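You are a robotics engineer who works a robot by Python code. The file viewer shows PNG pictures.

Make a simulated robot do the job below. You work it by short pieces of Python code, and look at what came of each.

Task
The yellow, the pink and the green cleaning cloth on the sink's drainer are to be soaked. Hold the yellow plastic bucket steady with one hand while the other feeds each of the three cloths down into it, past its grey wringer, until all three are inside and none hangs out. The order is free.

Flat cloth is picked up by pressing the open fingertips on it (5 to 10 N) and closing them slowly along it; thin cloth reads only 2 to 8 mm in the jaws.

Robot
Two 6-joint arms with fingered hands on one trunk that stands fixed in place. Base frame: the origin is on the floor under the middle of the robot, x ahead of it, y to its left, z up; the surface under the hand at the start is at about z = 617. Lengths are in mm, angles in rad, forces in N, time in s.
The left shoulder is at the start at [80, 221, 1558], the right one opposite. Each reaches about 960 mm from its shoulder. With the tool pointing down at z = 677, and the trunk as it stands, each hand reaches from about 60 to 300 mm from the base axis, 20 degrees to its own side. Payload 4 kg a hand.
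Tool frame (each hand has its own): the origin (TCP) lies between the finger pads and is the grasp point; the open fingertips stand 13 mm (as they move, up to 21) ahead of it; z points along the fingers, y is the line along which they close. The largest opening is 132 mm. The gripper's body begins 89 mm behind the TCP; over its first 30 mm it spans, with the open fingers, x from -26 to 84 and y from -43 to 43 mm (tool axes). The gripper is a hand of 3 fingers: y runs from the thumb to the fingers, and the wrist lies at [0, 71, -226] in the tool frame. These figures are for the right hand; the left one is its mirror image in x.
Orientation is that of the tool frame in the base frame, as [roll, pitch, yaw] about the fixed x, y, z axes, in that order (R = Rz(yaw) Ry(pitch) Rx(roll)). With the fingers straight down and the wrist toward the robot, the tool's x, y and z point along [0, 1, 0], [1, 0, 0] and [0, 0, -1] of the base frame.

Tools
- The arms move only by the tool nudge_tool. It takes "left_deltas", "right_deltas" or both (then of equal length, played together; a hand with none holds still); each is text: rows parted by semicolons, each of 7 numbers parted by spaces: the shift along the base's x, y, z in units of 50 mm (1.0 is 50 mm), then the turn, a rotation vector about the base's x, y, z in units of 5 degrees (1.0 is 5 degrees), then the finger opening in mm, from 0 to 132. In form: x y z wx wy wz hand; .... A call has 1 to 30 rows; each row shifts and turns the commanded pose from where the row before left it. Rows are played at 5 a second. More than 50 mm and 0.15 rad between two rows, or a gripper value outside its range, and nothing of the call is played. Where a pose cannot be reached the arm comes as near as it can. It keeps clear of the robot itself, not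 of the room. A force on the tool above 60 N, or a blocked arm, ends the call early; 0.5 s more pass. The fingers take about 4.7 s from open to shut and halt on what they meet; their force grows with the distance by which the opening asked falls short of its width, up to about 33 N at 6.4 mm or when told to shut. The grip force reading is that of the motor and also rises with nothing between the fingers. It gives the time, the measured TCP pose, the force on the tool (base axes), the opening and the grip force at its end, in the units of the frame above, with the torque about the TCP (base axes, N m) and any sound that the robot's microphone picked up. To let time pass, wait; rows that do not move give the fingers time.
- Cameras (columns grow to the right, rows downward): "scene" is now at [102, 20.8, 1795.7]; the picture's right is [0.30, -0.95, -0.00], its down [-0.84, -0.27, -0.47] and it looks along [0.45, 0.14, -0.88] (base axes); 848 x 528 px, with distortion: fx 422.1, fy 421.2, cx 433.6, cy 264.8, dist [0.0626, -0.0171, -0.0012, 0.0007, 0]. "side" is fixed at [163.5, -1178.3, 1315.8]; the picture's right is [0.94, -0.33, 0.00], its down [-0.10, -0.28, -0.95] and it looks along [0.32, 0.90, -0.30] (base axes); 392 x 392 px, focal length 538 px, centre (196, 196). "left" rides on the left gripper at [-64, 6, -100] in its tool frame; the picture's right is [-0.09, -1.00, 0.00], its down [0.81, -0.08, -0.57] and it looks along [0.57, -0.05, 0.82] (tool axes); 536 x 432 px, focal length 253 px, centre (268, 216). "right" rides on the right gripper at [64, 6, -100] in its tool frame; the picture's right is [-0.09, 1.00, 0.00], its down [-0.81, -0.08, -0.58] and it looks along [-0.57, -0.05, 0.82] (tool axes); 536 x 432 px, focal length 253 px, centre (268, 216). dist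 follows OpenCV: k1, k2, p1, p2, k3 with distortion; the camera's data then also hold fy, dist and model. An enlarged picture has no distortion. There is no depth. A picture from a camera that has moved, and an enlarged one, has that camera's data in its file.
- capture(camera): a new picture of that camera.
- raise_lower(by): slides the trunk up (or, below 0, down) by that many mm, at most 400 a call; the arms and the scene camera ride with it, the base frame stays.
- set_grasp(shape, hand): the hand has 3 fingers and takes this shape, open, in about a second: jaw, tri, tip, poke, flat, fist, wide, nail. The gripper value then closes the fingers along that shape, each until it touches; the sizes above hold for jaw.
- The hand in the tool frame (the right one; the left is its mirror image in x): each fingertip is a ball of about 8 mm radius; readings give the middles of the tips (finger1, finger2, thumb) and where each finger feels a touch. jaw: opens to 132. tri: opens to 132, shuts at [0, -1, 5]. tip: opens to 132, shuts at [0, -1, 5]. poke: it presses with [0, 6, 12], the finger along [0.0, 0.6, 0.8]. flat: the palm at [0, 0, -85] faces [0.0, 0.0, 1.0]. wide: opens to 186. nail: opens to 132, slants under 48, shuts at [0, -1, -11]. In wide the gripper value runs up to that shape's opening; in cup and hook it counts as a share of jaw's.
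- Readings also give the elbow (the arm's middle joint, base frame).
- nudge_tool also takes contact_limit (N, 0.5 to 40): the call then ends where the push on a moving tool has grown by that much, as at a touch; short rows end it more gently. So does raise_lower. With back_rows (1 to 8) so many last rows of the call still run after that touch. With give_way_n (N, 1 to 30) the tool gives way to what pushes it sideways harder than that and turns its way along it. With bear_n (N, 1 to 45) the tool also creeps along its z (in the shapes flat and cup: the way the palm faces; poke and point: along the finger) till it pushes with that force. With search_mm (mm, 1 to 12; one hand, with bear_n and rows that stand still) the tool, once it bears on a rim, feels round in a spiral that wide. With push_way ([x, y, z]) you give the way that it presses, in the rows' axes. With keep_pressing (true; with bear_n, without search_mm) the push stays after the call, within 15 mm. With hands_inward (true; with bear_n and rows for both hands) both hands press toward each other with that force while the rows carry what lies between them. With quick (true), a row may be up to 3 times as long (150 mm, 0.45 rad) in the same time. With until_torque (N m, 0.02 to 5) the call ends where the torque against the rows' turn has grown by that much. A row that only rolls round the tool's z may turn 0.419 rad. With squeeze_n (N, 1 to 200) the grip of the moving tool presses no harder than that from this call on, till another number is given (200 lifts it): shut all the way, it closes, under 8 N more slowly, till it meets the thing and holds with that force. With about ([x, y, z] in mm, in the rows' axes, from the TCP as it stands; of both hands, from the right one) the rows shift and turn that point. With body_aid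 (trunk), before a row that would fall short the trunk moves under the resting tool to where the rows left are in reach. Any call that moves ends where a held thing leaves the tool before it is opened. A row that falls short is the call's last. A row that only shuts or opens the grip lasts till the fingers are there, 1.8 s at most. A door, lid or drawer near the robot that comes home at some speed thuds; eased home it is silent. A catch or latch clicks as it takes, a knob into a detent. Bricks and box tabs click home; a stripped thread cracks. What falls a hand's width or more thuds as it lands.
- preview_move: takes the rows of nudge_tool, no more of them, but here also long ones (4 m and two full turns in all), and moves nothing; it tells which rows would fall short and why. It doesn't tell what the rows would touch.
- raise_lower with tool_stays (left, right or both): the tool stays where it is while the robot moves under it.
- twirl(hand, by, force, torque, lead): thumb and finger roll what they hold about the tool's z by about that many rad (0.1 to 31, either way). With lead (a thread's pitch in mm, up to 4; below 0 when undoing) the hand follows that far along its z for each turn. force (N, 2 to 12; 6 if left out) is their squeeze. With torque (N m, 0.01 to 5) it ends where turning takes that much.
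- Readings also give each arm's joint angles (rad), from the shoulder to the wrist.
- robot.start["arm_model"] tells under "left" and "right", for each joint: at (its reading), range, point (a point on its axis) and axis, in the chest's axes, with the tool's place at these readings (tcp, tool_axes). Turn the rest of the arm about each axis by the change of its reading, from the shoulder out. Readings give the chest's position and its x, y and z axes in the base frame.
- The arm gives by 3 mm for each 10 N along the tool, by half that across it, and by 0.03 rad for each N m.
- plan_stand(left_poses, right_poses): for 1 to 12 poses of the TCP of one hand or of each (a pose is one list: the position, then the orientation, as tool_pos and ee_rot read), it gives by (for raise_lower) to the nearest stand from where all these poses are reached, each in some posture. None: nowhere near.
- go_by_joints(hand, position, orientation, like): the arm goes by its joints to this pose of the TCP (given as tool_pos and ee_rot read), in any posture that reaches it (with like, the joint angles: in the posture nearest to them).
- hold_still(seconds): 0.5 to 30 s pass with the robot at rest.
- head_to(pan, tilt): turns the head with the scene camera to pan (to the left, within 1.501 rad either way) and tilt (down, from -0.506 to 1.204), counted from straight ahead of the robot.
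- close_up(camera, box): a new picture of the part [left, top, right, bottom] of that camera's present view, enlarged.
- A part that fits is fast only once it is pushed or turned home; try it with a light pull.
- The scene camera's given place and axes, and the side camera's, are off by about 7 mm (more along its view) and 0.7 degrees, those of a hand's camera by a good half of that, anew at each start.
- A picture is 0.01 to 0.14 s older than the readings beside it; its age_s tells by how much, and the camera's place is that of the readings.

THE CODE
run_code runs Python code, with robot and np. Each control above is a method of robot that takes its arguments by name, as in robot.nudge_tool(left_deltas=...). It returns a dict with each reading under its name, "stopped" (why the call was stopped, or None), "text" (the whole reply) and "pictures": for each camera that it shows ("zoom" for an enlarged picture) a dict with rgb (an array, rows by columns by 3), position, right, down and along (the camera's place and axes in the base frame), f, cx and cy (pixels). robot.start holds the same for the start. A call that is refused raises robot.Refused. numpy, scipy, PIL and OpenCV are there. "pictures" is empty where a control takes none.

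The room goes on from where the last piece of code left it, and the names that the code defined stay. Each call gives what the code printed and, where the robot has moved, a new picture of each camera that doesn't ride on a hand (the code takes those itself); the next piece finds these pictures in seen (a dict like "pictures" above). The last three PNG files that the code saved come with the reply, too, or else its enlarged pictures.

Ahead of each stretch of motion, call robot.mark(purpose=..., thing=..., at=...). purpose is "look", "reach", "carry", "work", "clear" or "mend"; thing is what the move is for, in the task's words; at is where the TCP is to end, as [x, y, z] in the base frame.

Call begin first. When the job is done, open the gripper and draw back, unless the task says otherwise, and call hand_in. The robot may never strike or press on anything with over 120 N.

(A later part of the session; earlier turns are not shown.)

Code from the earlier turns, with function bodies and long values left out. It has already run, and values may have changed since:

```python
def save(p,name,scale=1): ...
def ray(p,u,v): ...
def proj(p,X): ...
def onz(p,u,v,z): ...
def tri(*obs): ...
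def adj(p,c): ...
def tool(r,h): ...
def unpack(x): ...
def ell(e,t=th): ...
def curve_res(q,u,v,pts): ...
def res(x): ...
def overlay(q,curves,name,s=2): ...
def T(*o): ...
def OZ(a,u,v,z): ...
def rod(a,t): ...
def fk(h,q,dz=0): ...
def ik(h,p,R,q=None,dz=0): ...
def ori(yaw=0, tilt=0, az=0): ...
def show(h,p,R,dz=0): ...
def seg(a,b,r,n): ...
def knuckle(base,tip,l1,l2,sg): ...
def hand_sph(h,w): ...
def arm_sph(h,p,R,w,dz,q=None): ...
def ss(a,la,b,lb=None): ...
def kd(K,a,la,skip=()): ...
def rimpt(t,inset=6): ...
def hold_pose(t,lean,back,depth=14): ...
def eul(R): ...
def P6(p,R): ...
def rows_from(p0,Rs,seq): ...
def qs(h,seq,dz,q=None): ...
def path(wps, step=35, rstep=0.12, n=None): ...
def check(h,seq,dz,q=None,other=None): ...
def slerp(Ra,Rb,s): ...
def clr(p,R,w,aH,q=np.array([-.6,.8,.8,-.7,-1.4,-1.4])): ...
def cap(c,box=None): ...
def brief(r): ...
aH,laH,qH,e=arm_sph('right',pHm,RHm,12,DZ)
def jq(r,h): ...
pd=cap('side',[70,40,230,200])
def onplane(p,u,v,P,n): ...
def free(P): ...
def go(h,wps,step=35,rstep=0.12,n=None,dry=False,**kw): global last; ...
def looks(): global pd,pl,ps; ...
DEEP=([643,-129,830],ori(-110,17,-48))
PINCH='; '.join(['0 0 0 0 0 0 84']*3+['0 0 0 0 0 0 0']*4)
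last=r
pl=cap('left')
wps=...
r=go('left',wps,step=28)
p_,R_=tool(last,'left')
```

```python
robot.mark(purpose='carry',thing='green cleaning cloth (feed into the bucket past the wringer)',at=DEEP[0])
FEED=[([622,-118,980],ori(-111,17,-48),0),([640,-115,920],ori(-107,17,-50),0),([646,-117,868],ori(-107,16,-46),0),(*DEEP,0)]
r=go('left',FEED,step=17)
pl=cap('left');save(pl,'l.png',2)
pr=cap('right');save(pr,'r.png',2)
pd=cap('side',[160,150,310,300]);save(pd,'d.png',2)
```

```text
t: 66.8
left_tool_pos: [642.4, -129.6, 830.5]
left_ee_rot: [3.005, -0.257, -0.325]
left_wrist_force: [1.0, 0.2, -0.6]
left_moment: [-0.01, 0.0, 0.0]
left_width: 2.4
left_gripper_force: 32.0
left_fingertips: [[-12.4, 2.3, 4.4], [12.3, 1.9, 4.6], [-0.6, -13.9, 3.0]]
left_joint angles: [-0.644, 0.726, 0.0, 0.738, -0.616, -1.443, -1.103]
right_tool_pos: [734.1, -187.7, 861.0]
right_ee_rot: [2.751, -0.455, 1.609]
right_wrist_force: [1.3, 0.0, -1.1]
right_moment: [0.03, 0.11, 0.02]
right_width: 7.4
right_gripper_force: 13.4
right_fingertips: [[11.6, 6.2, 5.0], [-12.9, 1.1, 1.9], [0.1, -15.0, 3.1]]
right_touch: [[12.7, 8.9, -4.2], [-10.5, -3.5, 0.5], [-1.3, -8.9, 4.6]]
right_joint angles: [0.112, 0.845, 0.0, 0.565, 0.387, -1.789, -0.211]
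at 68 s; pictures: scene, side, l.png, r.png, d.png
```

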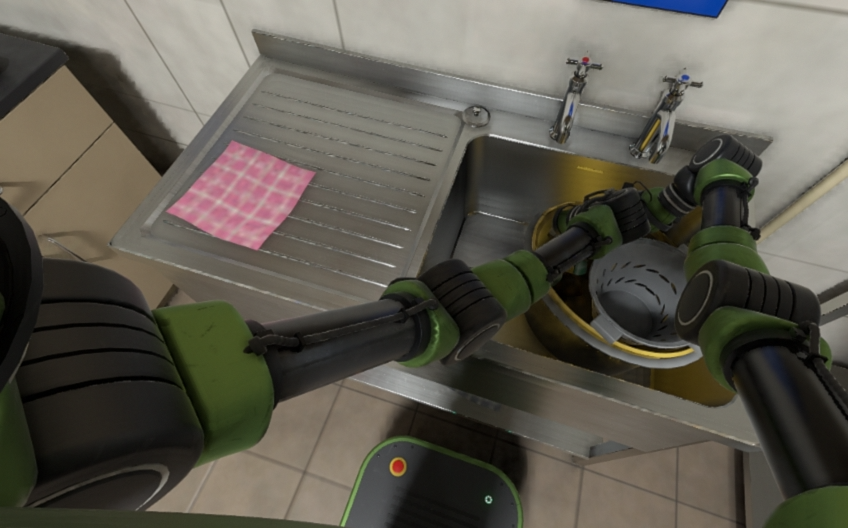

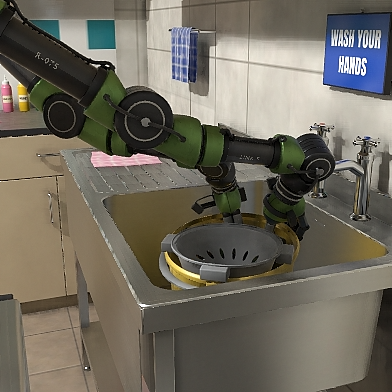

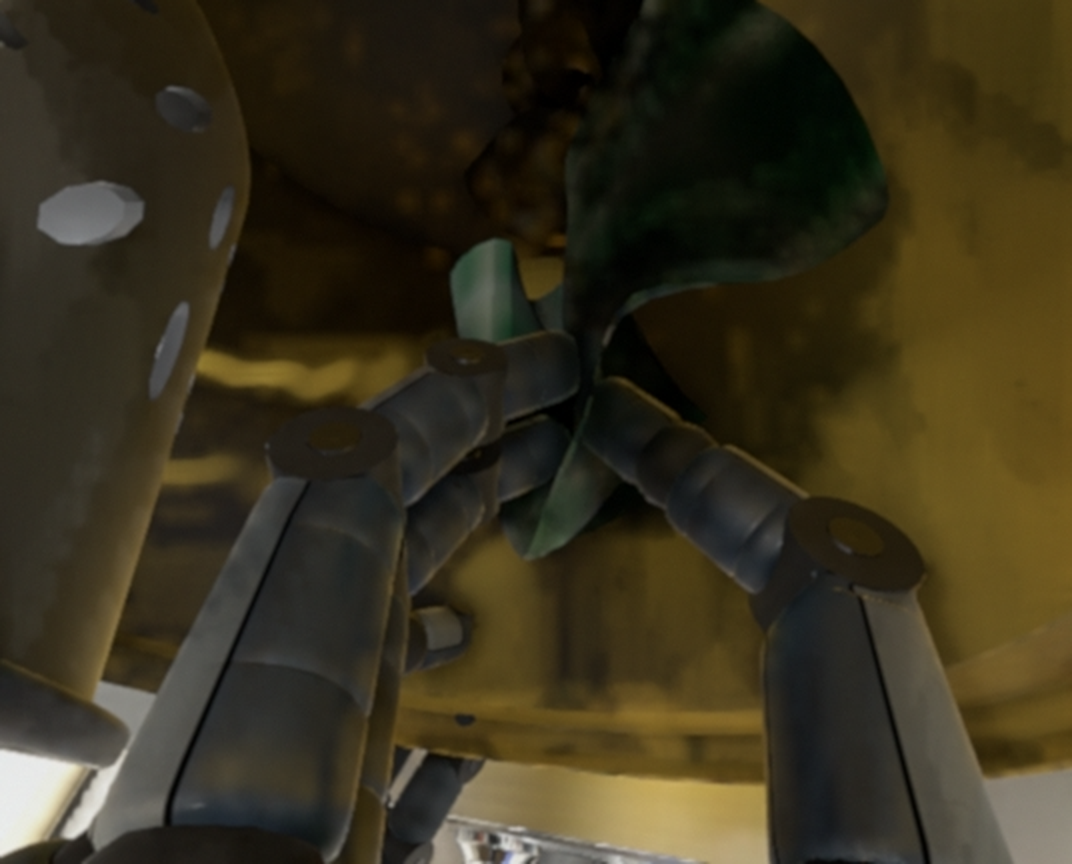

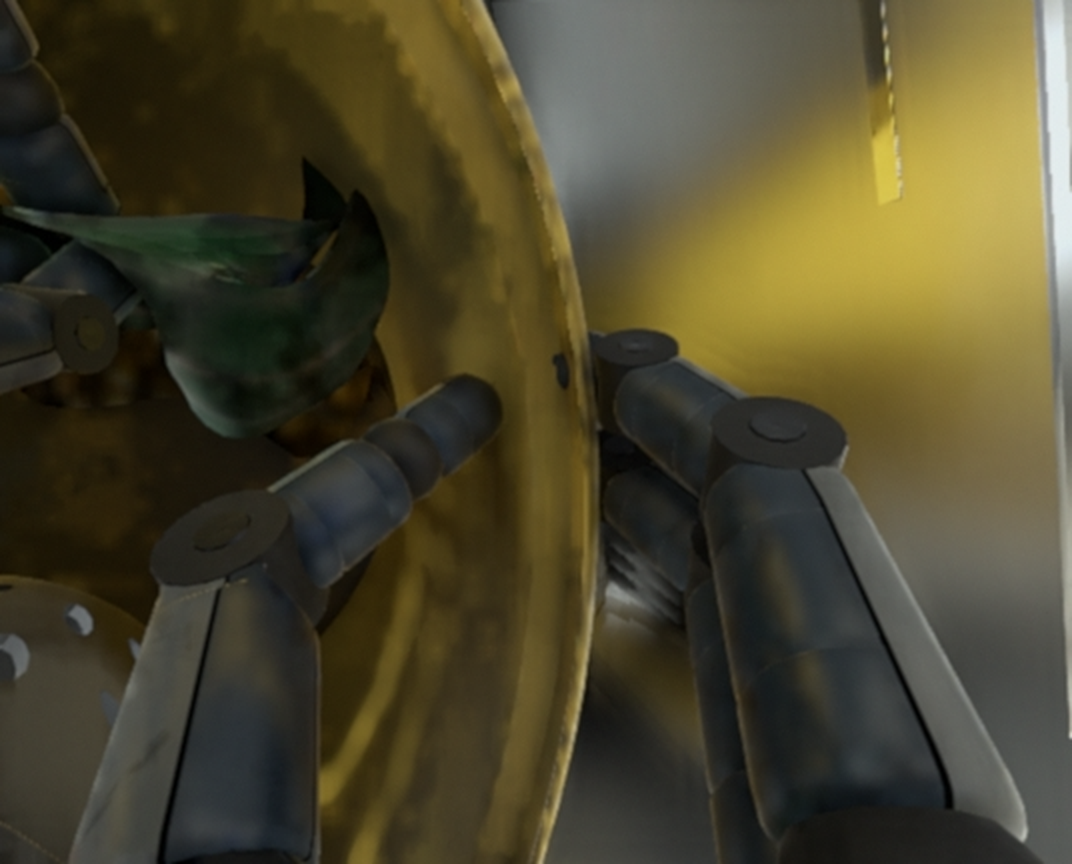

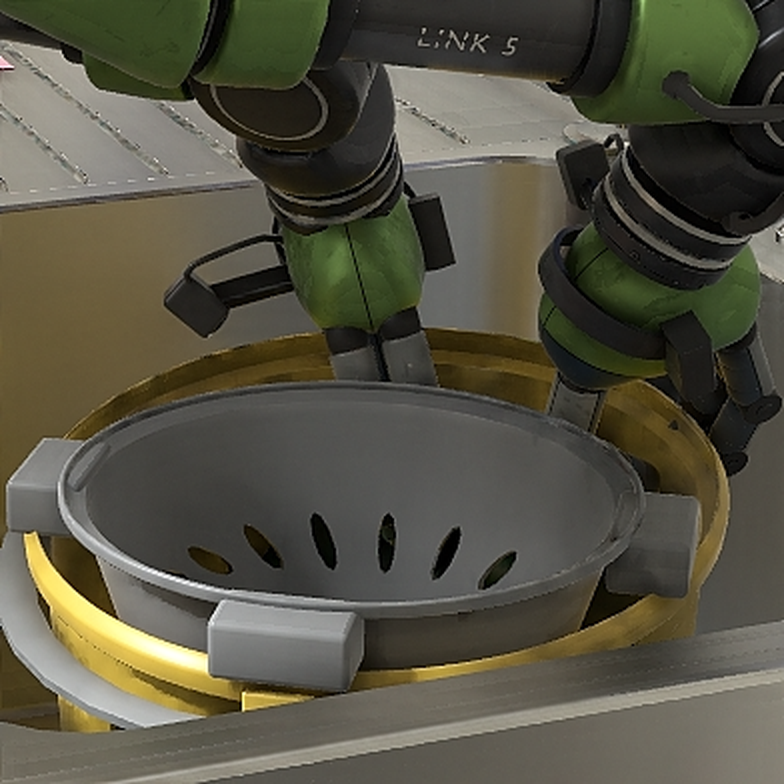

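```python
robot.mark(purpose='clear',thing='green cleaning cloth',at=[643,-110,960])
last=robot.nudge_tool(left_deltas='0 0 0 0 0 0 26; 0 0 0 0 0 0 26');brief(last)
pl=cap('left');save(pl,'l.png',2)
pr=cap('right');save(pr,'r.png',2)
OUT=[([646,-115,868],ori(-107,16,-45),26),([641,-104,915],ori(-107,15,-45),26),([636,-60,955],ori(-106,12,-35),36)]
wps=OUT+[([595,250,968],ori(-100,5,-10),68),([533,545,945],ori(-96),84),([527,570,915],ori(-96),84)]
go('left',wps,step=32,dry=True)
```

```text
t: 68.8
left_tool_pos: [642.4, -129.2, 830.3]
left_ee_rot: [3.005, -0.257, -0.325]
left_wrist_force: [-0.5, 0.2, -0.1]
left_mean force: [0.15, -0.21, 0.01]
left_moment: [0.0, 0.01, 0.01]
left_width: 28.3
left_gripper_force: 0.2
left_fingertips: [[-12.1, 22.2, 4.7], [12.1, 22.1, 5.1], [-0.5, -21.5, 3.6]]
left_joint angles: [-0.644, 0.724, 0.0, 0.74, -0.616, -1.443, -1.103]
right_tool_pos: [734.2, -187.7, 860.9]
right_ee_rot: [2.751, -0.455, 1.609]
right_wrist_force: [1.8, 0.5, -0.1]
right_mean force: [1.23, 0.37, 0.3]
right_moment: [0.05, 0.14, 0.04]
right_width: 8.0
right_gripper_force: 14.0
right_fingertips: [[11.6, 6.2, 5.0], [-12.9, 1.1, 1.9], [0.1, -15.0, 3.1]]
right_touch: [[12.1, 8.9, -3.3], [-10.4, -3.8, 0.2], [-1.0, -9.6, 4.2]]
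right_joint angles: [0.112, 0.846, 0.0, 0.565, 0.387, -1.789, -0.211]
every row is in reach
left fingertips at the last pose, as now bent (base frame): [[512.0, 549.0, 911.0], [536.0, 546.0, 911.0], [529.0, 590.0, 912.0]]
[ 644 -125  840] 26 [-0.63, 0.73, 0.74, -0.61, -1.46, -1.11] 0 wr 11 fing |tap 134 body |b 8 thumb |s 126 elbow |o 36 fing-thumb
[ 646 -118  859] 26 [-0.62, 0.72, 0.83, -0.61, -1.53, -1.14] 0 wr 8 fing |tap 127 body |b 8 thumb |s 129 elbow |o 40 wrist-fore
[ 644 -111  889] 26 [-0.62, 0.7, 0.96, -0.61, -1.63, -1.21] 0 wr 19 fing |tap 123 body |b 24 thumb |s 134 elbow |o 41 wrist-fore
[ 641 -102  919] 26 [-0.61, 0.68, 1.07, -0.62, -1.72, -1.28] 0 wr 37 fing |tap 124 thumb |b 38 tip |s 141 elbow |o 44 fing-cam
[638 -83 943] 31 [-0.59, 0.67, 1.17, -0.65, -1.79, -1.35] 0 wr 62 fing |tap 122 thumb |b 48 tip |s 147 elbow |o 50 fing-cam
[635 -56 956] 37 [-0.57, 0.64, 1.25, -0.69, -1.84, -1.42] 0 wr 87 tip |tap 128 cam |b 59 tip |s 145 elbow |o 68 fing-cam
[632 -25 959] 41 [-0.53, 0.6, 1.33, -0.7, -1.87, -1.48] 0 wr 111 fing |tap 130 cam |b 62 tip |s 138 elbow |o 92 fing-cam
[628   6 961] 45 [-0.49, 0.56, 1.4, -0.72, -1.89, -1.53] 0 wr 136 fing |tap 137 cam |b 66 tip |s 121 thumb |o 118 fing-cam
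[624  37 963] 49 [-0.45, 0.53, 1.46, -0.73, -1.9, -1.59] 0 wr 162 fing |tap 148 fing |b 79 tip |s 95 tip |o 145 fing-cam
[621  67 964] 52 [-0.4, 0.5, 1.52, -0.74, -1.9, -1.64] 0 wr 188 fing |tap 159 fing |b 96 tip |s 70 tip |o 173 fing-cam
[617  98 966] 55 [-0.35, 0.47, 1.57, -0.74, -1.91, -1.69] 0 wr 214 fing |tap 173 fing |b 117 tip |s 53 tip |o 201 fing-cam
[613 129 967] 58 [-0.3, 0.44, 1.62, -0.74, -1.9, -1.74] 0 wr 241 fing |tap 190 fing |b 142 tip |s 49 tip |o 230 fing-cam
[609 160 967] 61 [-0.25, 0.42, 1.65, -0.74, -1.89, -1.79] 0 wr 268 fing |tap 209 fing |b 167 tip |s 50 tip |o 260 fing-cam
[604 190 968] 64 [-0.19, 0.4, 1.69, -0.74, -1.88, -1.84] 0 wr 295 fing |tap 231 fing |b 194 tip |s 49 tip |o 289 fing-cam
[600 221 968] 66 [-0.13, 0.38, 1.71, -0.73, -1.87, -1.89] 0 wr 323 fing |tap 255 fing |b 222 tip |s 49 tip |o 319 fing-cam
[595 252 968] 68 [-0.07, 0.37, 1.73, -0.72, -1.85, -1.94] 0 wr 352 fing |tap 280 fing |b 250 fing |s 49 tip |o 322 upper-upper
[589 282 968] 70 [-0.01, 0.36, 1.75, -0.71, -1.83, -1.98] 0 wr 376 elbow |tap 306 fing |b 278 fing |s 49 tip |o 322 upper-upper
[584 313 967] 72 [0.05, 0.36, 1.75, -0.69, -1.81, -2.03] 0 wr 392 elbow |tap 331 wrist |b 306 fing |s 48 tip |o 322 upper-upper
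[578 343 966] 75 [0.11, 0.35, 1.76, -0.68, -1.79, -2.07] 0 wr 408 elbow |tap 353 wrist |b 335 fing |s 48 tip |o 322 upper-upper
[571 374 965] 77 [0.18, 0.35, 1.75, -0.66, -1.76, -2.11] 0 wr 424 elbow |tap 376 wrist |b 363 fing |s 47 tip |o 322 upper-upper
[565 404 963] 78 [0.24, 0.36, 1.74, -0.64, -1.73, -2.15] 0 wr 439 elbow |tap 401 wrist |b 382 elbow |s 45 tip |o 322 upper-upper
[558 434 961] 80 [0.3, 0.37, 1.72, -0.62, -1.7, -2.19] 0 wr 452 elbow |tap 425 wrist |b 396 elbow |s 43 tip |o 322 upper-upper
[552 464 958] 82 [0.36, 0.38, 1.69, -0.61, -1.67, -2.23] 0 wr 462 upper |tap 451 wrist |b 412 elbow |s 40 tip |o 322 upper-upper
[545 494 954] 83 [0.42, 0.39, 1.66, -0.59, -1.63, -2.26] 0 wr 473 upper |tap 477 wrist |b 427 elbow |s 36 tip |o 322 upper-upper
[538 524 949] 84 [0.48, 0.41, 1.62, -0.57, -1.59, -2.29] 0 wr 484 upper |tap 503 wrist |b 442 elbow |s 31 tip |o 322 upper-upper
[531 553 940] 84 [0.53, 0.42, 1.57, -0.54, -1.53, -2.32] 0 wr 495 upper |tap 528 wrist |b 454 upper |s 22 tip |o 322 upper-upper
[528 564 924] 84 [0.55, 0.42, 1.52, -0.54, -1.48, -2.31] 0 wr 498 upper |tap 536 wrist |b 458 upper |s 6 tip |o 322 upper-upper
[527 570 915] 84 [0.57, 0.42, 1.5, -0.53, -1.45, -2.31] 0 wr 500 upper |tap 539 wrist |b 459 upper |s -3 tip |o 322 upper-upper
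at 69 s; pictures: scene, side, l.png, r.png
```

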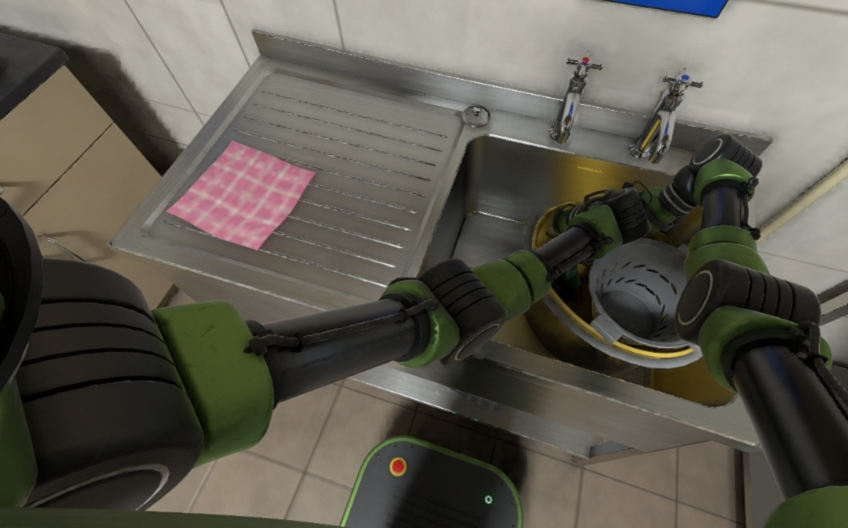

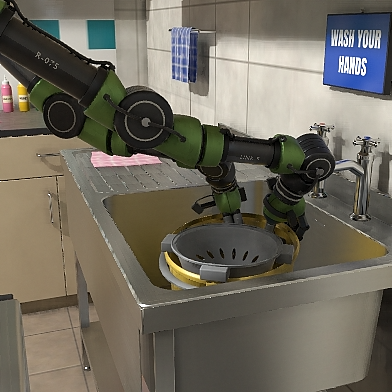

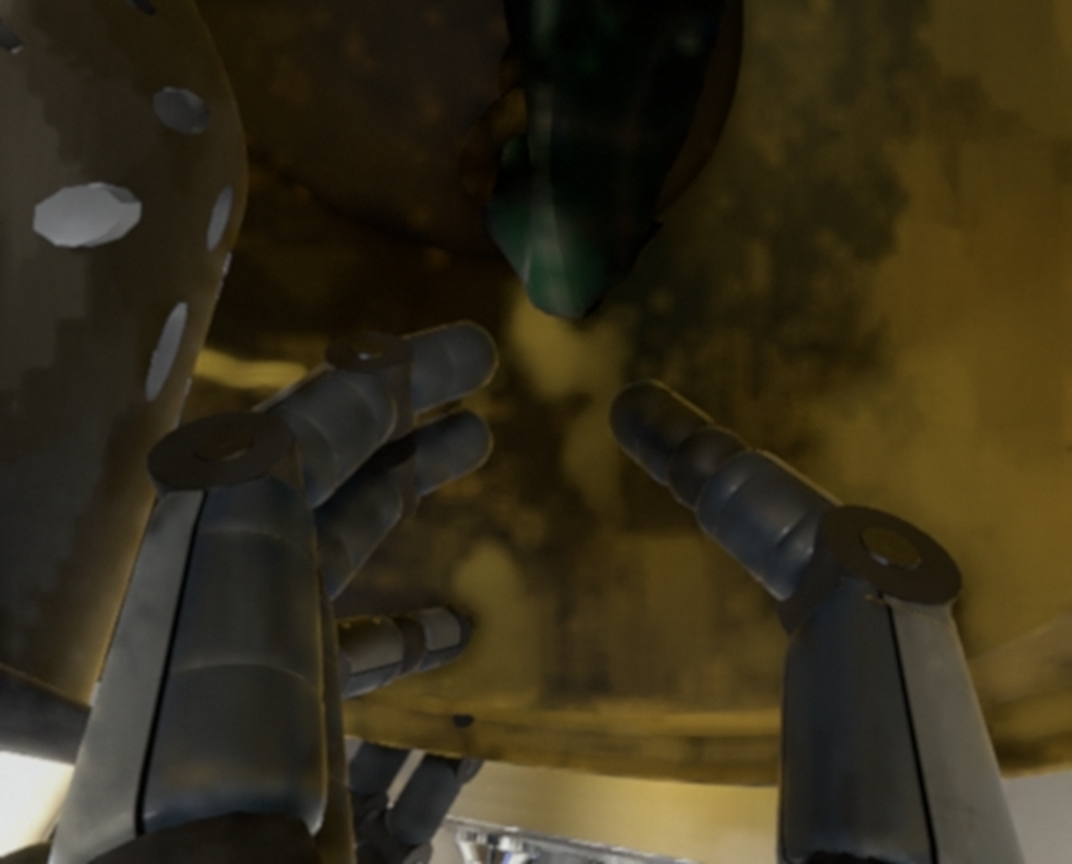

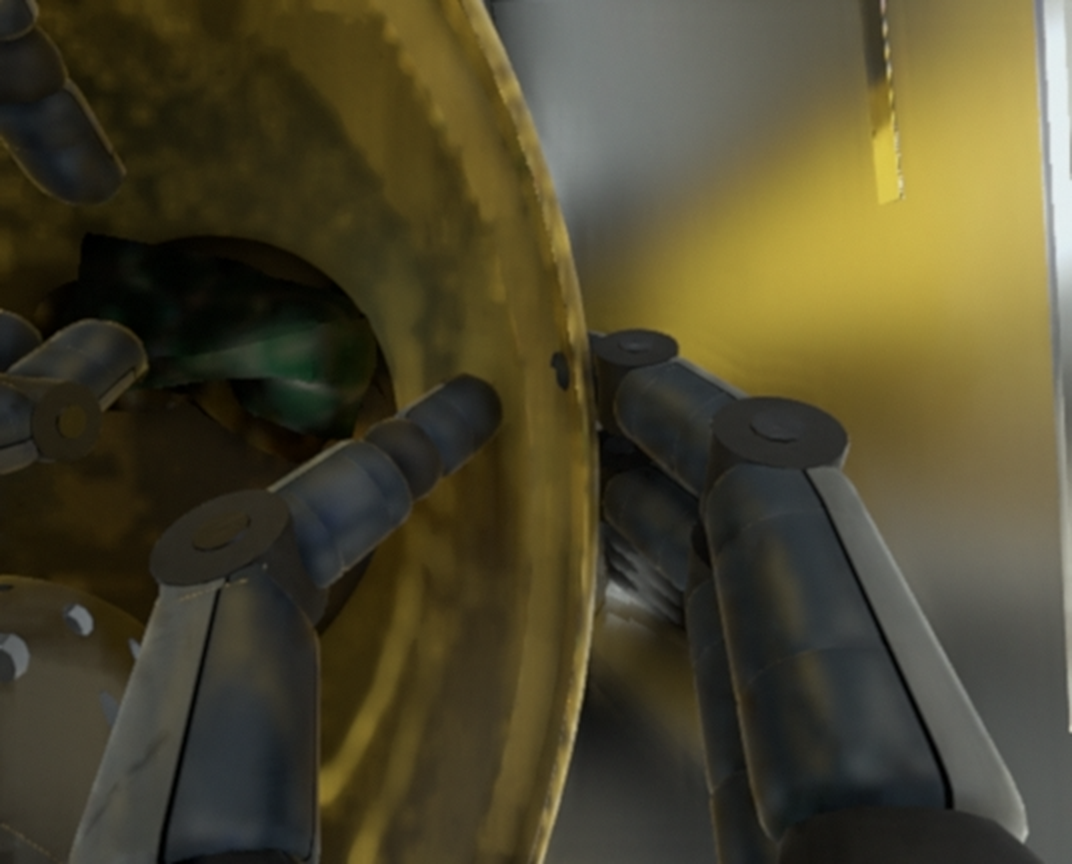

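```python
robot.mark(purpose='reach',thing='pink cleaning cloth',at=[527,570,910])
r=go('left',wps,step=30)
if r and not r['stopped'] and np.linalg.norm(np.array(r['left_tool_pos'])-[527,570,915])<7:
    r=robot.nudge_tool(left_deltas=PINCH,bear_n=8);last=r;brief(r)
pl=cap('left');save(pl,'l.png',2)
ps=cap('scene',[500,180,700,380]);save(ps,'s.png',1)
```

```text
t: 76.1
left_tool_pos: [526.4, 569.4, 916.0]
left_ee_rot: [3.139, -0.003, -0.107]
left_wrist_force: [0.0, -0.3, 0.8]
left_moment: [-0.02, 0.0, 0.01]
left_width: 82.1
left_gripper_force: 0.1
left_fingertips: [[-11.9, 48.9, 5.1], [12.0, 49.0, 4.3], [-0.6, -50.8, 4.4]]
left_joint angles: [0.569, 0.407, 0.0, 1.525, -0.525, -1.463, -2.313]
right_tool_pos: [734.2, -186.8, 861.0]
right_ee_rot: [2.752, -0.453, 1.61]
right_wrist_force: [1.0, -0.6, -0.5]
right_moment: [0.01, 0.14, -0.01]
right_width: 7.9
right_gripper_force: 14.1
right_fingertips: [[11.6, 6.2, 5.0], [-12.9, 1.1, 1.9], [0.1, -15.0, 3.1]]
right_touch: [[12.9, 9.0, -4.7], [-10.6, -3.8, -0.4], [-0.7, -9.0, 4.2]]
right_joint angles: [0.112, 0.846, 0.0, 0.56, 0.387, -1.787, -0.211]
t: 81.9
left_tool_pos: [527.3, 569.3, 907.9]
left_ee_rot: [-3.139, -0.002, -0.108]
left_wrist_force: [0.2, 0.1, 7.2]
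left_mean force: [-0.1, -0.48, 6.77]
left_moment: [0.04, 0.03, -0.03]
left_width: 9.5
left_gripper_force: 32.8
left_fingertips: [[-12.0, 7.3, 3.1], [11.8, 9.9, 2.9], [0.2, -7.8, 0.5]]
left_joint angles: [0.569, 0.401, 0.0, 1.508, -0.527, -1.44, -2.3]
right_tool_pos: [733.8, -187.3, 861.2]
right_ee_rot: [2.752, -0.453, 1.61]
right_wrist_force: [1.0, -0.1, 1.2]
right_mean force: [1.32, 0.06, -0.03]
right_moment: [0.01, 0.14, 0.04]
right_width: 7.9
right_gripper_force: 14.0
right_fingertips: [[11.6, 6.2, 5.0], [-12.9, 1.1, 1.9], [0.1, -15.0, 3.1]]
right_touch: [[13.6, 8.2, -4.6], [-11.3, -4.2, -0.1], [-0.9, -8.4, 5.3]]
right_joint angles: [0.112, 0.848, 0.0, 0.559, 0.387, -1.785, -0.211]
at 82 s; pictures: scene, side, l.png, s.png
```

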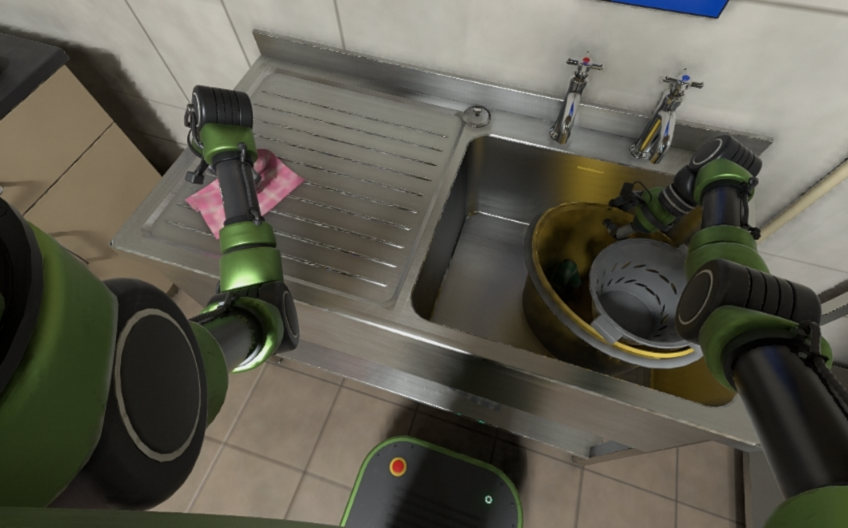

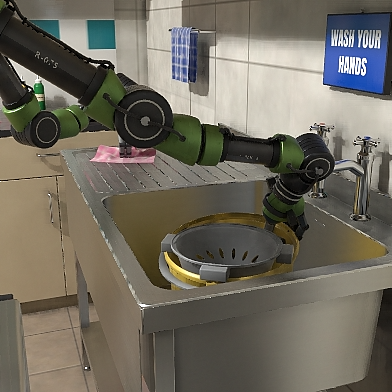

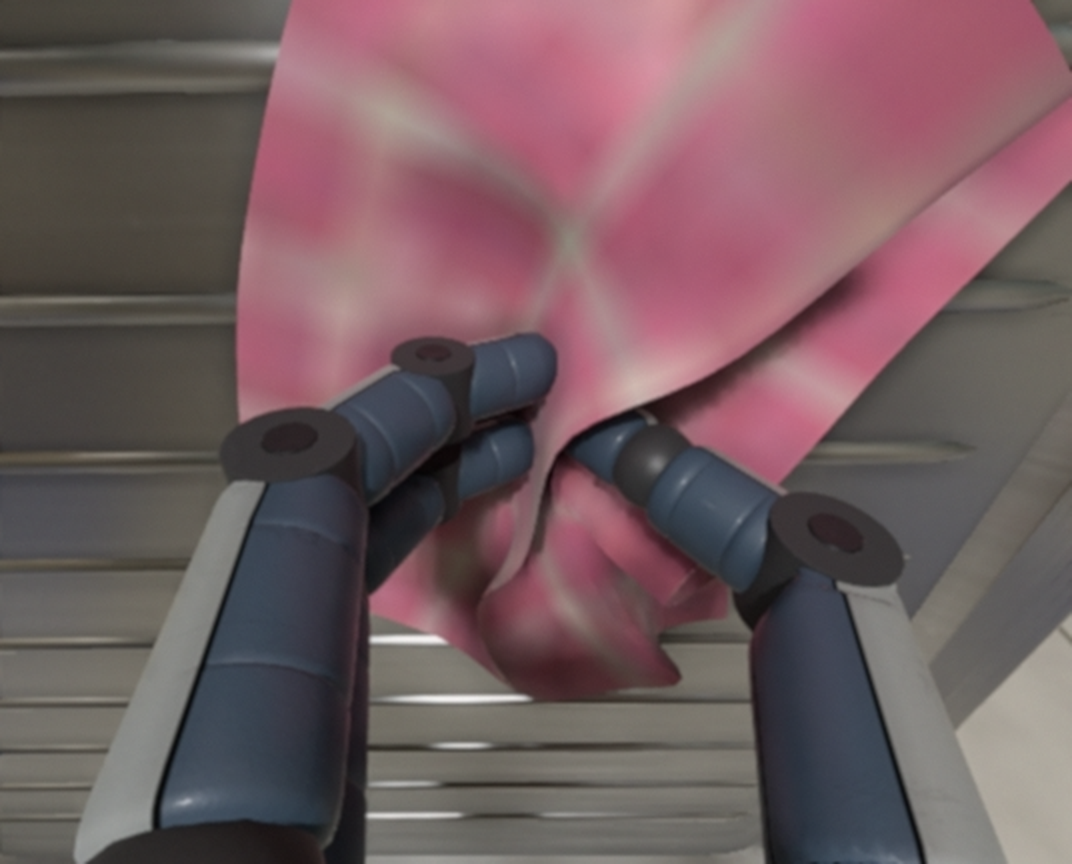

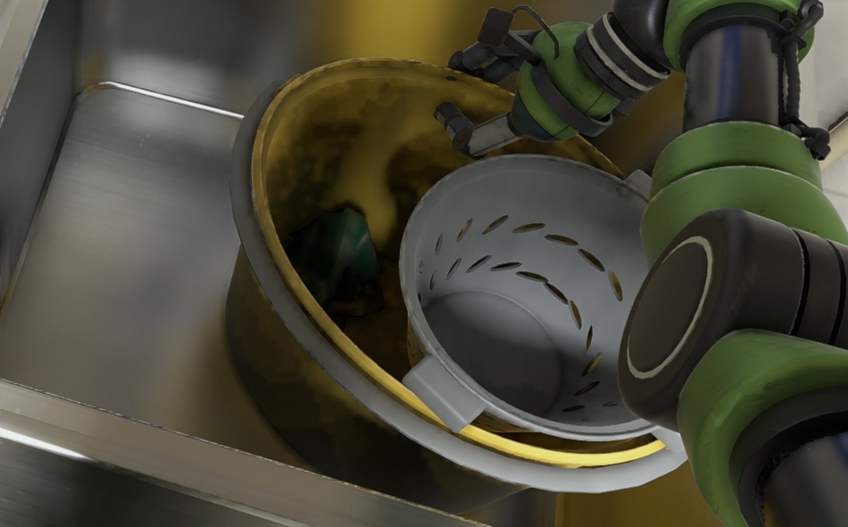

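```python
robot.mark(purpose='carry',thing='pink cleaning cloth',at=DEEP[0])
wps=[([529,566,960],ori(-96,1,0),0),([550,505,1050],ori(-100,7,0),0),([590,260,1078],ori(-115,13,-15),0),([612,10,1076],ori(-119,17,-33),0),([620,-116,1052],ori(-112,18,-40),0)]
r=go('left',wps,step=30)
looks()
```

```text
t: 89.1
left_tool_pos: [620.1, -114.5, 1050.1]
left_ee_rot: [3.036, -0.297, -0.374]
left_wrist_force: [-0.2, 0.2, -0.5]
left_moment: [-0.03, 0.01, -0.03]
left_width: 9.4
left_gripper_force: 32.7
left_fingertips: [[-12.3, 7.8, 3.7], [12.1, 9.3, 3.3], [0.2, -7.8, 0.5]]
left_joint angles: [-0.661, 0.684, 0.0, 1.457, -0.707, -1.941, -1.524]
right_tool_pos: [733.6, -188.0, 860.5]
right_ee_rot: [2.751, -0.455, 1.609]
right_wrist_force: [0.8, 0.3, 0.3]
right_moment: [0.02, 0.16, 0.03]
right_width: 7.9
right_gripper_force: 14.1
right_fingertips: [[11.6, 6.2, 5.0], [-12.9, 1.1, 1.9], [0.1, -15.0, 3.1]]
right_touch: [[13.0, 8.2, -4.0], [-11.6, -3.7, -0.5], [-1.3, -10.0, 5.2]]
right_joint angles: [0.112, 0.846, 0.0, 0.564, 0.387, -1.789, -0.211]
at 89 s; pictures: scene, side, l.png, s.png, d.png
```

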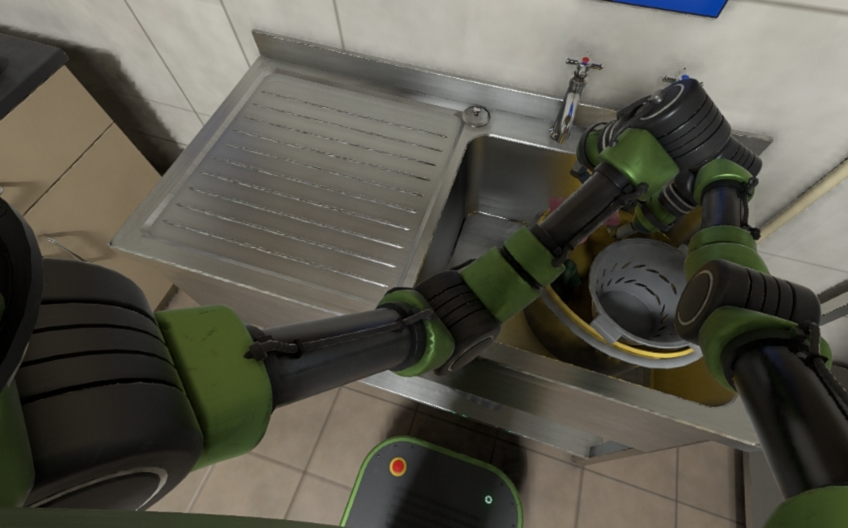

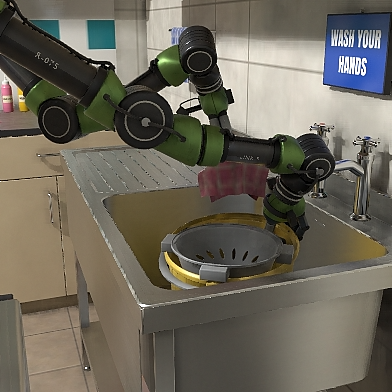

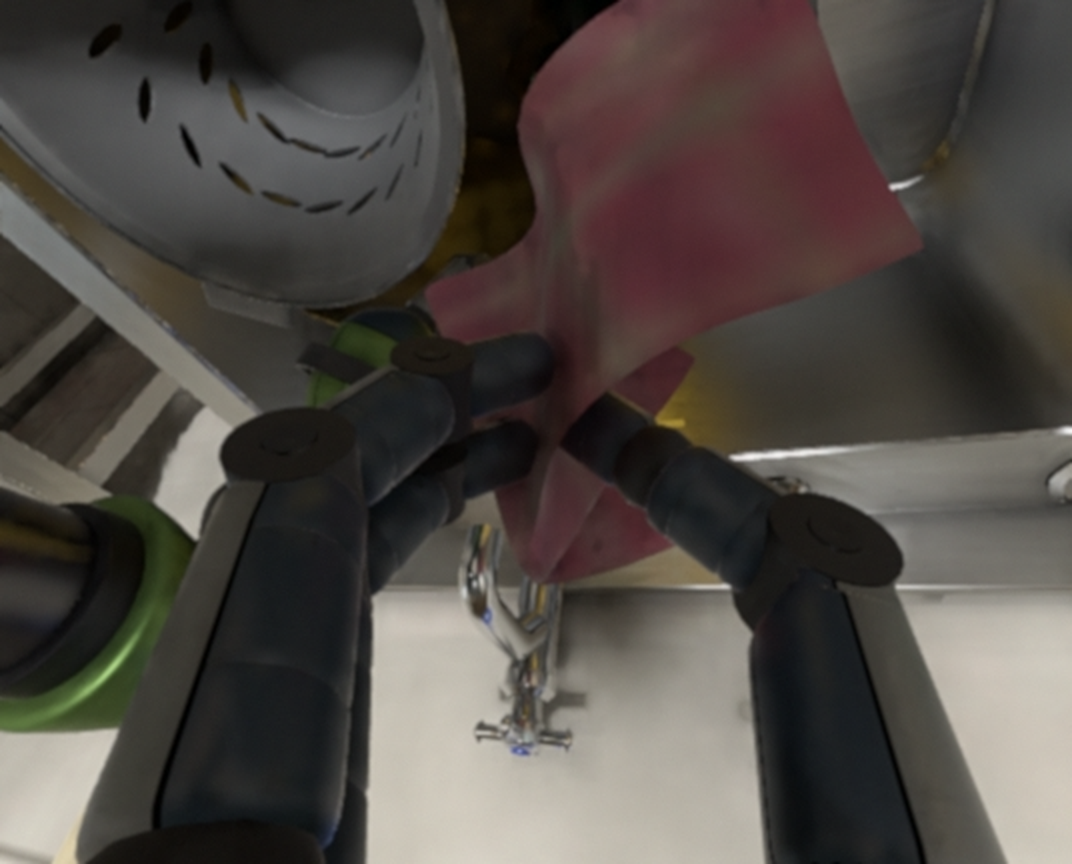

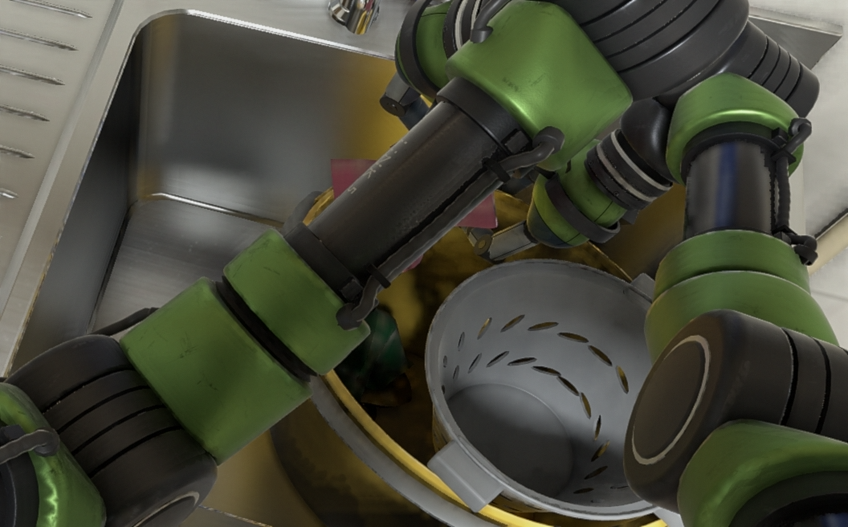

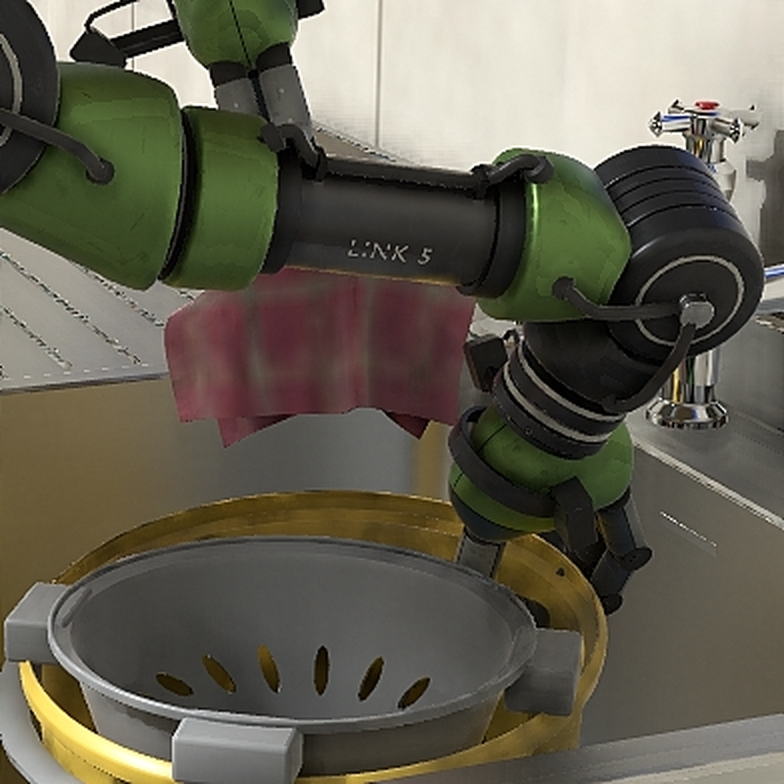

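```python
p_,R_=tool(last,'left')
for u,v in[(165,325),(180,420),(226,445),(370,408),(420,437),(457,422),(474,300)]:
    X_=onplane(pd,u/2,v/2,p_,R_[:,1]*[1,1,0]);print('d',X_,X_-p_,np.round(free(X_[None,:2])))
for o in[((pl,922/2,245/2),(ps,331,160)),((pl,427/2,290/2),(ps,496,226)),((pl,427/2,290/2),(pd,370/2,408/2)),((pl,693/2,358/2),(pd,420/2,437/2))]:
    X_,e=tri(*o);print(X_,e,np.round(free(X_[None,:2])))
for u,v in[(810,0),(520,120),(670,545),(540,580)]:
    print((u,v),[onz(pl,u/2,v/2,z)[:2] for z in(1050,1020,990,950)])
```

```text
d [ 554.3  -86.3 1002.1] [-65.8  28.2 -48. ] [ 18.  66. 145.]
d [561.4 -89.3 951. ] [-58.7  25.2 -99.1] [ 24.  63. 137.]
d [583.4 -98.8 937.8] [ -36.7   15.7 -112.3] [ 43.  56. 113.]
d [ 651.6 -128.   959.1] [ 31.5 -13.5 -91. ] [74. 57. 42.]
d [ 675.7 -138.3  943.9] [  55.6  -23.8 -106.2] [56. 65. 19.]
d [ 692.9 -145.7  952.3] [ 72.8 -31.2 -97.8] [41. 73.  6.]
d [ 698.7 -148.2 1017.3] [ 78.6 -33.7 -32.8] [36. 76.  4.]
[ 603.4  -36.3 1032.1] [0.3, 0.3] [-11. 122. 144.]
[ 629.1 -173.   971.2] [1.9, 1.9] [105.   8.  45.]
[ 629.1 -171.8  972.8] [2.5, 2.5] [105.   9.  45.]
[711.  -79.  927.6] [7.9, 7.9] [ -3. 132.  74.]
(810, 0) [array([555.3, -61.9]), array([563.2, -55.7]), array([571.2, -49.5]), array([581.8, -41.3])]
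(520, 120) [array([558. , -97.1]), array([ 567., -105.]), array([ 576.1, -112.9]), array([ 588.1, -123.4])]
(670, 545) [array([684.2, -91.4]), array([743.5, -97.1]), array([ 802.9, -102.7]), array([ 882. , -110.2])]
(540, 580) [array([ 710.3, -142.7]), array([ 780. , -168.8]), array([ 849.8, -194.9]), array([ 942.8, -229.7])]
at 89 s; pictures: none, as the robot has not moved
```

```python
robot.mark(purpose='carry',thing='pink cleaning cloth (feed into the bucket past the wringer)',at=DEEP[0])
FEED=[([621,-118,985],ori(-111,17,-48),0),([640,-123,915],ori(-108,17,-52),0),([646,-119,868],ori(-107,16.5,-47),0),(*DEEP,0)]
mins=np.array([clr(p,R,10,aH)[:3] for p,R,w in path([(p_,R_,0)]+FEED,17)]).min(0);print(mins)
if mins.min()>7: r=go('left',FEED,step=17)
pl=cap('left');save(pl,'l.png',2)
pr=cap('right');save(pr,'r.png',2)
pd=cap('side',[160,150,310,300]);save(pd,'d.png',2)
```

```text
[10.  11.7 37.1]
t: 93.2
left_tool_pos: [642.9, -130.1, 827.7]
left_ee_rot: [3.002, -0.266, -0.329]
left_wrist_force: [0.0, -0.1, 0.0]
left_moment: [0.02, 0.0, -0.01]
left_width: 9.4
left_gripper_force: 33.1
left_fingertips: [[-12.3, 7.8, 3.7], [12.1, 9.3, 3.3], [0.2, -7.8, 0.5]]
left_joint angles: [-0.644, 0.716, 0.0, 0.745, -0.618, -1.429, -1.098]
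right_tool_pos: [733.6, -188.0, 860.5]
right_ee_rot: [2.751, -0.455, 1.609]
right_wrist_force: [0.3, 0.4, -0.2]
right_moment: [0.03, 0.15, -0.01]
right_width: 7.9
right_gripper_force: 14.3
right_fingertips: [[11.6, 6.2, 5.0], [-12.9, 1.1, 1.9], [0.1, -15.0, 3.1]]
right_touch: [[12.7, 8.4, -3.2], [-10.8, -3.8, -0.3], [-1.1, -8.5, 4.8]]
right_joint angles: [0.112, 0.846, 0.0, 0.565, 0.387, -1.789, -0.209]
at 93 s; pictures: scene, side, l.png, r.png, d.png
```

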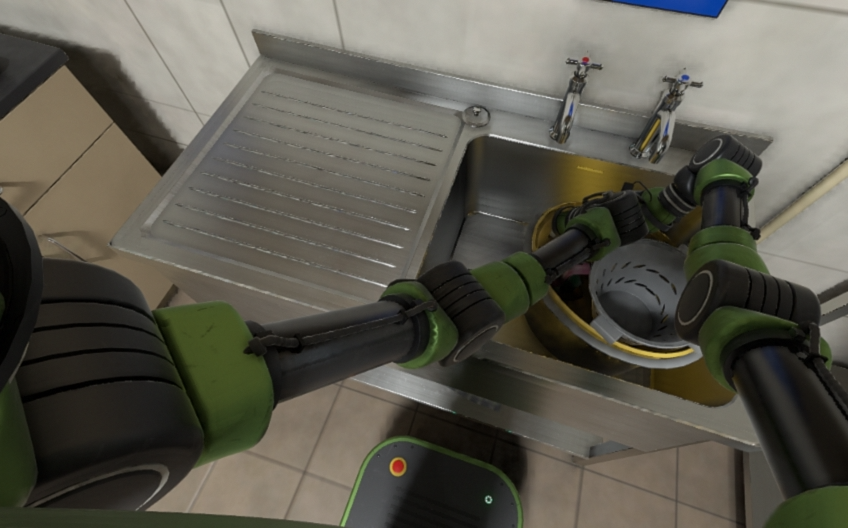

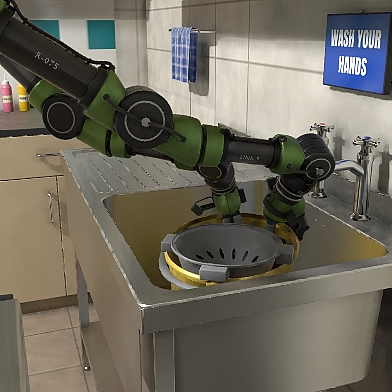

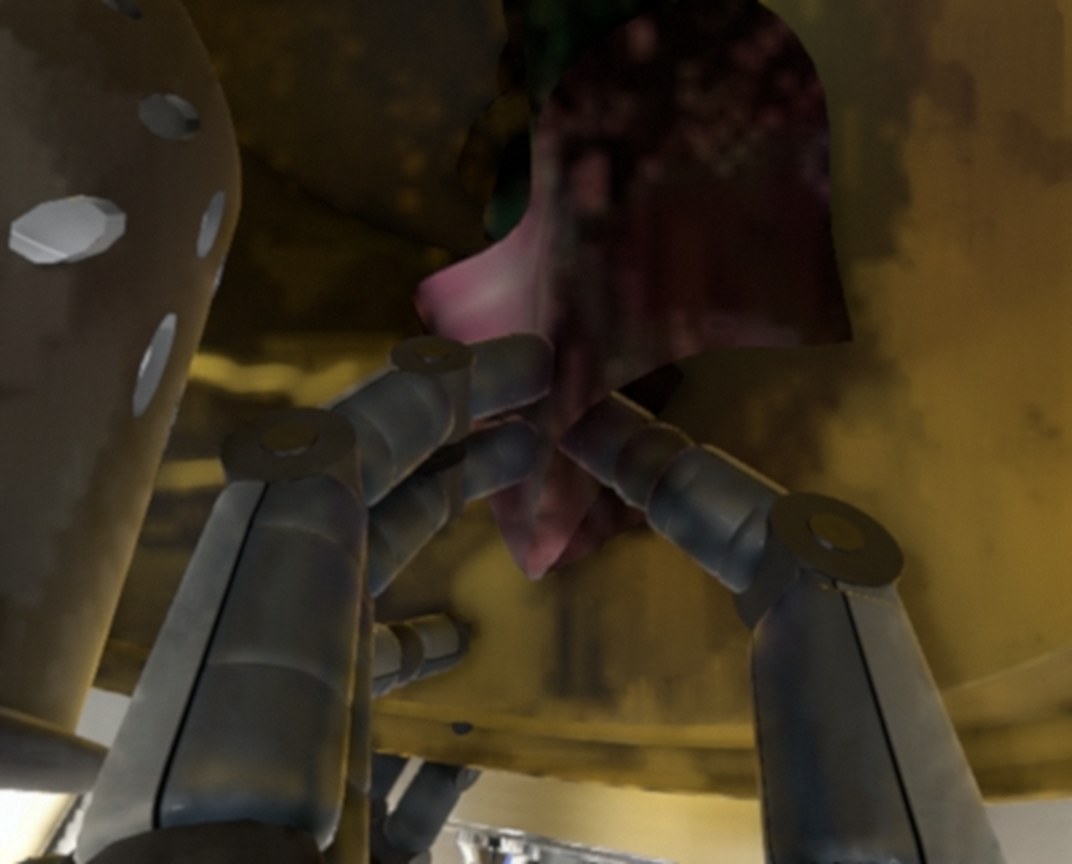

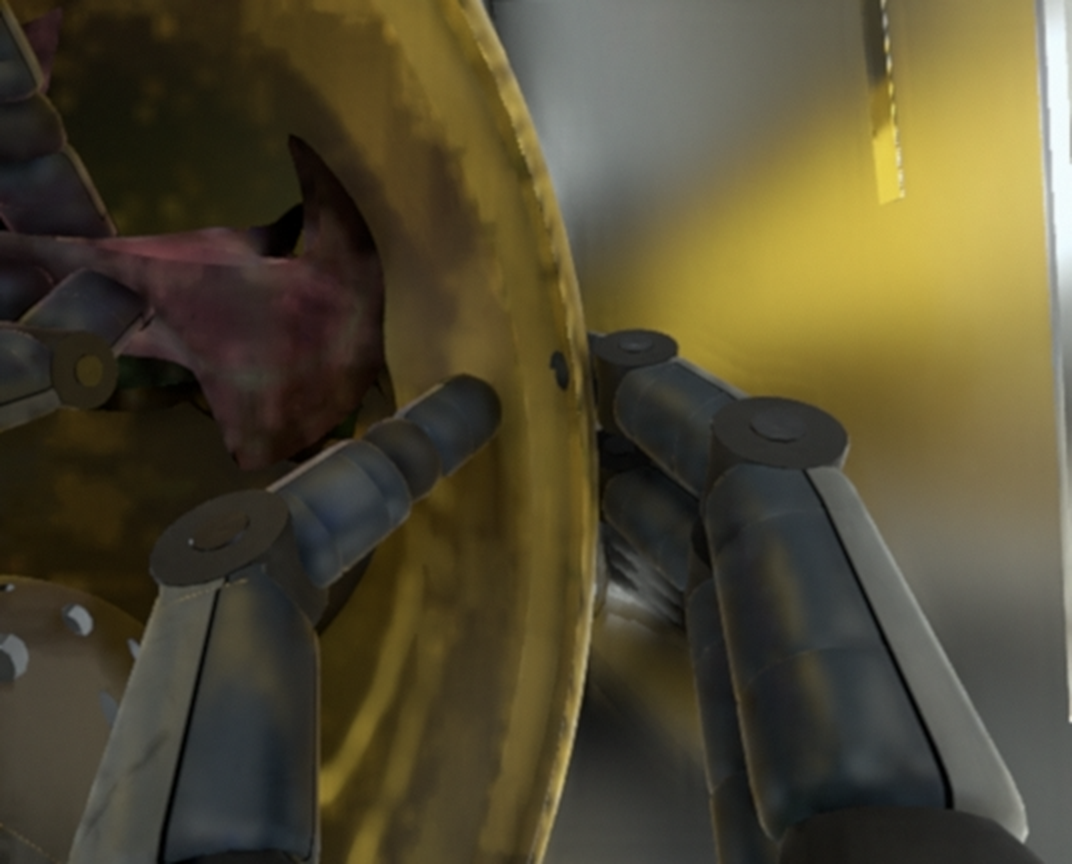

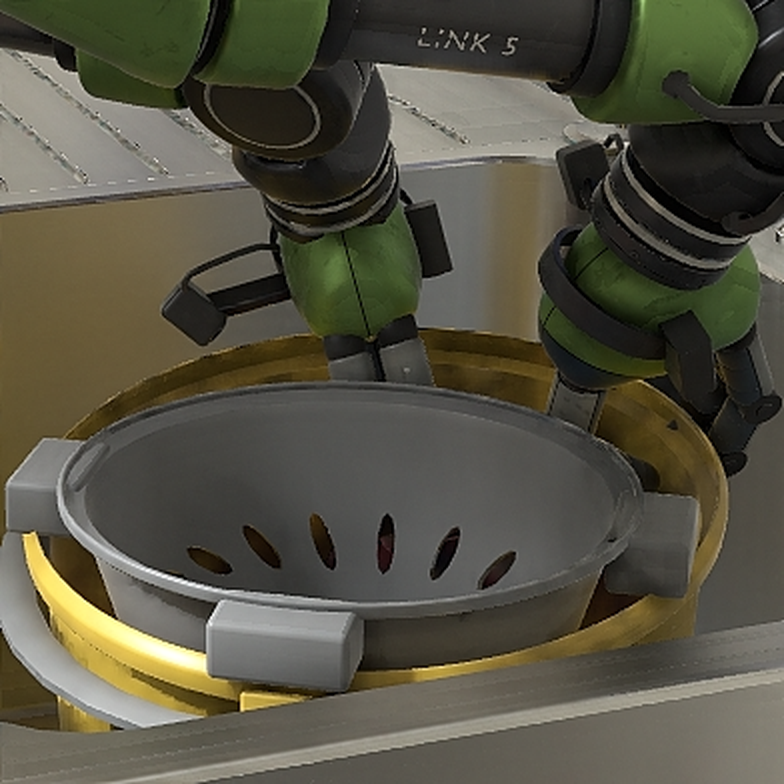

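```python
robot.mark(purpose='clear',thing='pink cleaning cloth',at=[600,200,1010])
last=robot.nudge_tool(left_deltas='0 0 0 0 0 0 30; 0 0 0 0 0 0 30; 0 0 0 0 0 0 30');brief(last)
pl=cap('left');save(pl,'l.png',2)
pr=cap('right');save(pr,'r.png',2)
```

```text
t: 94.8
left_tool_pos: [642.9, -130.3, 827.7]
left_ee_rot: [3.0, -0.266, -0.329]
left_wrist_force: [-0.2, 0.0, 0.5]
left_mean force: [0.06, 0.09, 0.15]
left_moment: [0.03, 0.0, 0.03]
left_width: 29.8
left_gripper_force: 0.0
left_fingertips: [[-12.0, 22.8, 5.0], [11.3, 22.4, 5.1], [-0.1, -23.8, 4.0]]
left_joint angles: [-0.644, 0.717, 0.0, 0.744, -0.618, -1.429, -1.098]
right_tool_pos: [733.6, -188.0, 860.5]
right_ee_rot: [2.751, -0.455, 1.609]
right_wrist_force: [0.7, 0.1, -0.3]
right_mean force: [0.49, -0.01, 0.14]
right_moment: [0.02, 0.18, 0.04]
right_width: 7.9
right_gripper_force: 13.9
right_fingertips: [[11.6, 6.2, 5.0], [-12.9, 1.1, 1.9], [0.1, -15.0, 3.1]]
right_touch: [[13.2, 8.0, -3.7], [-11.1, -3.5, -0.2], [-0.6, -9.1, 5.5]]
right_joint angles: [0.112, 0.846, 0.0, 0.565, 0.387, -1.789, -0.209]
at 95 s; pictures: scene, side, l.png, r.png
```

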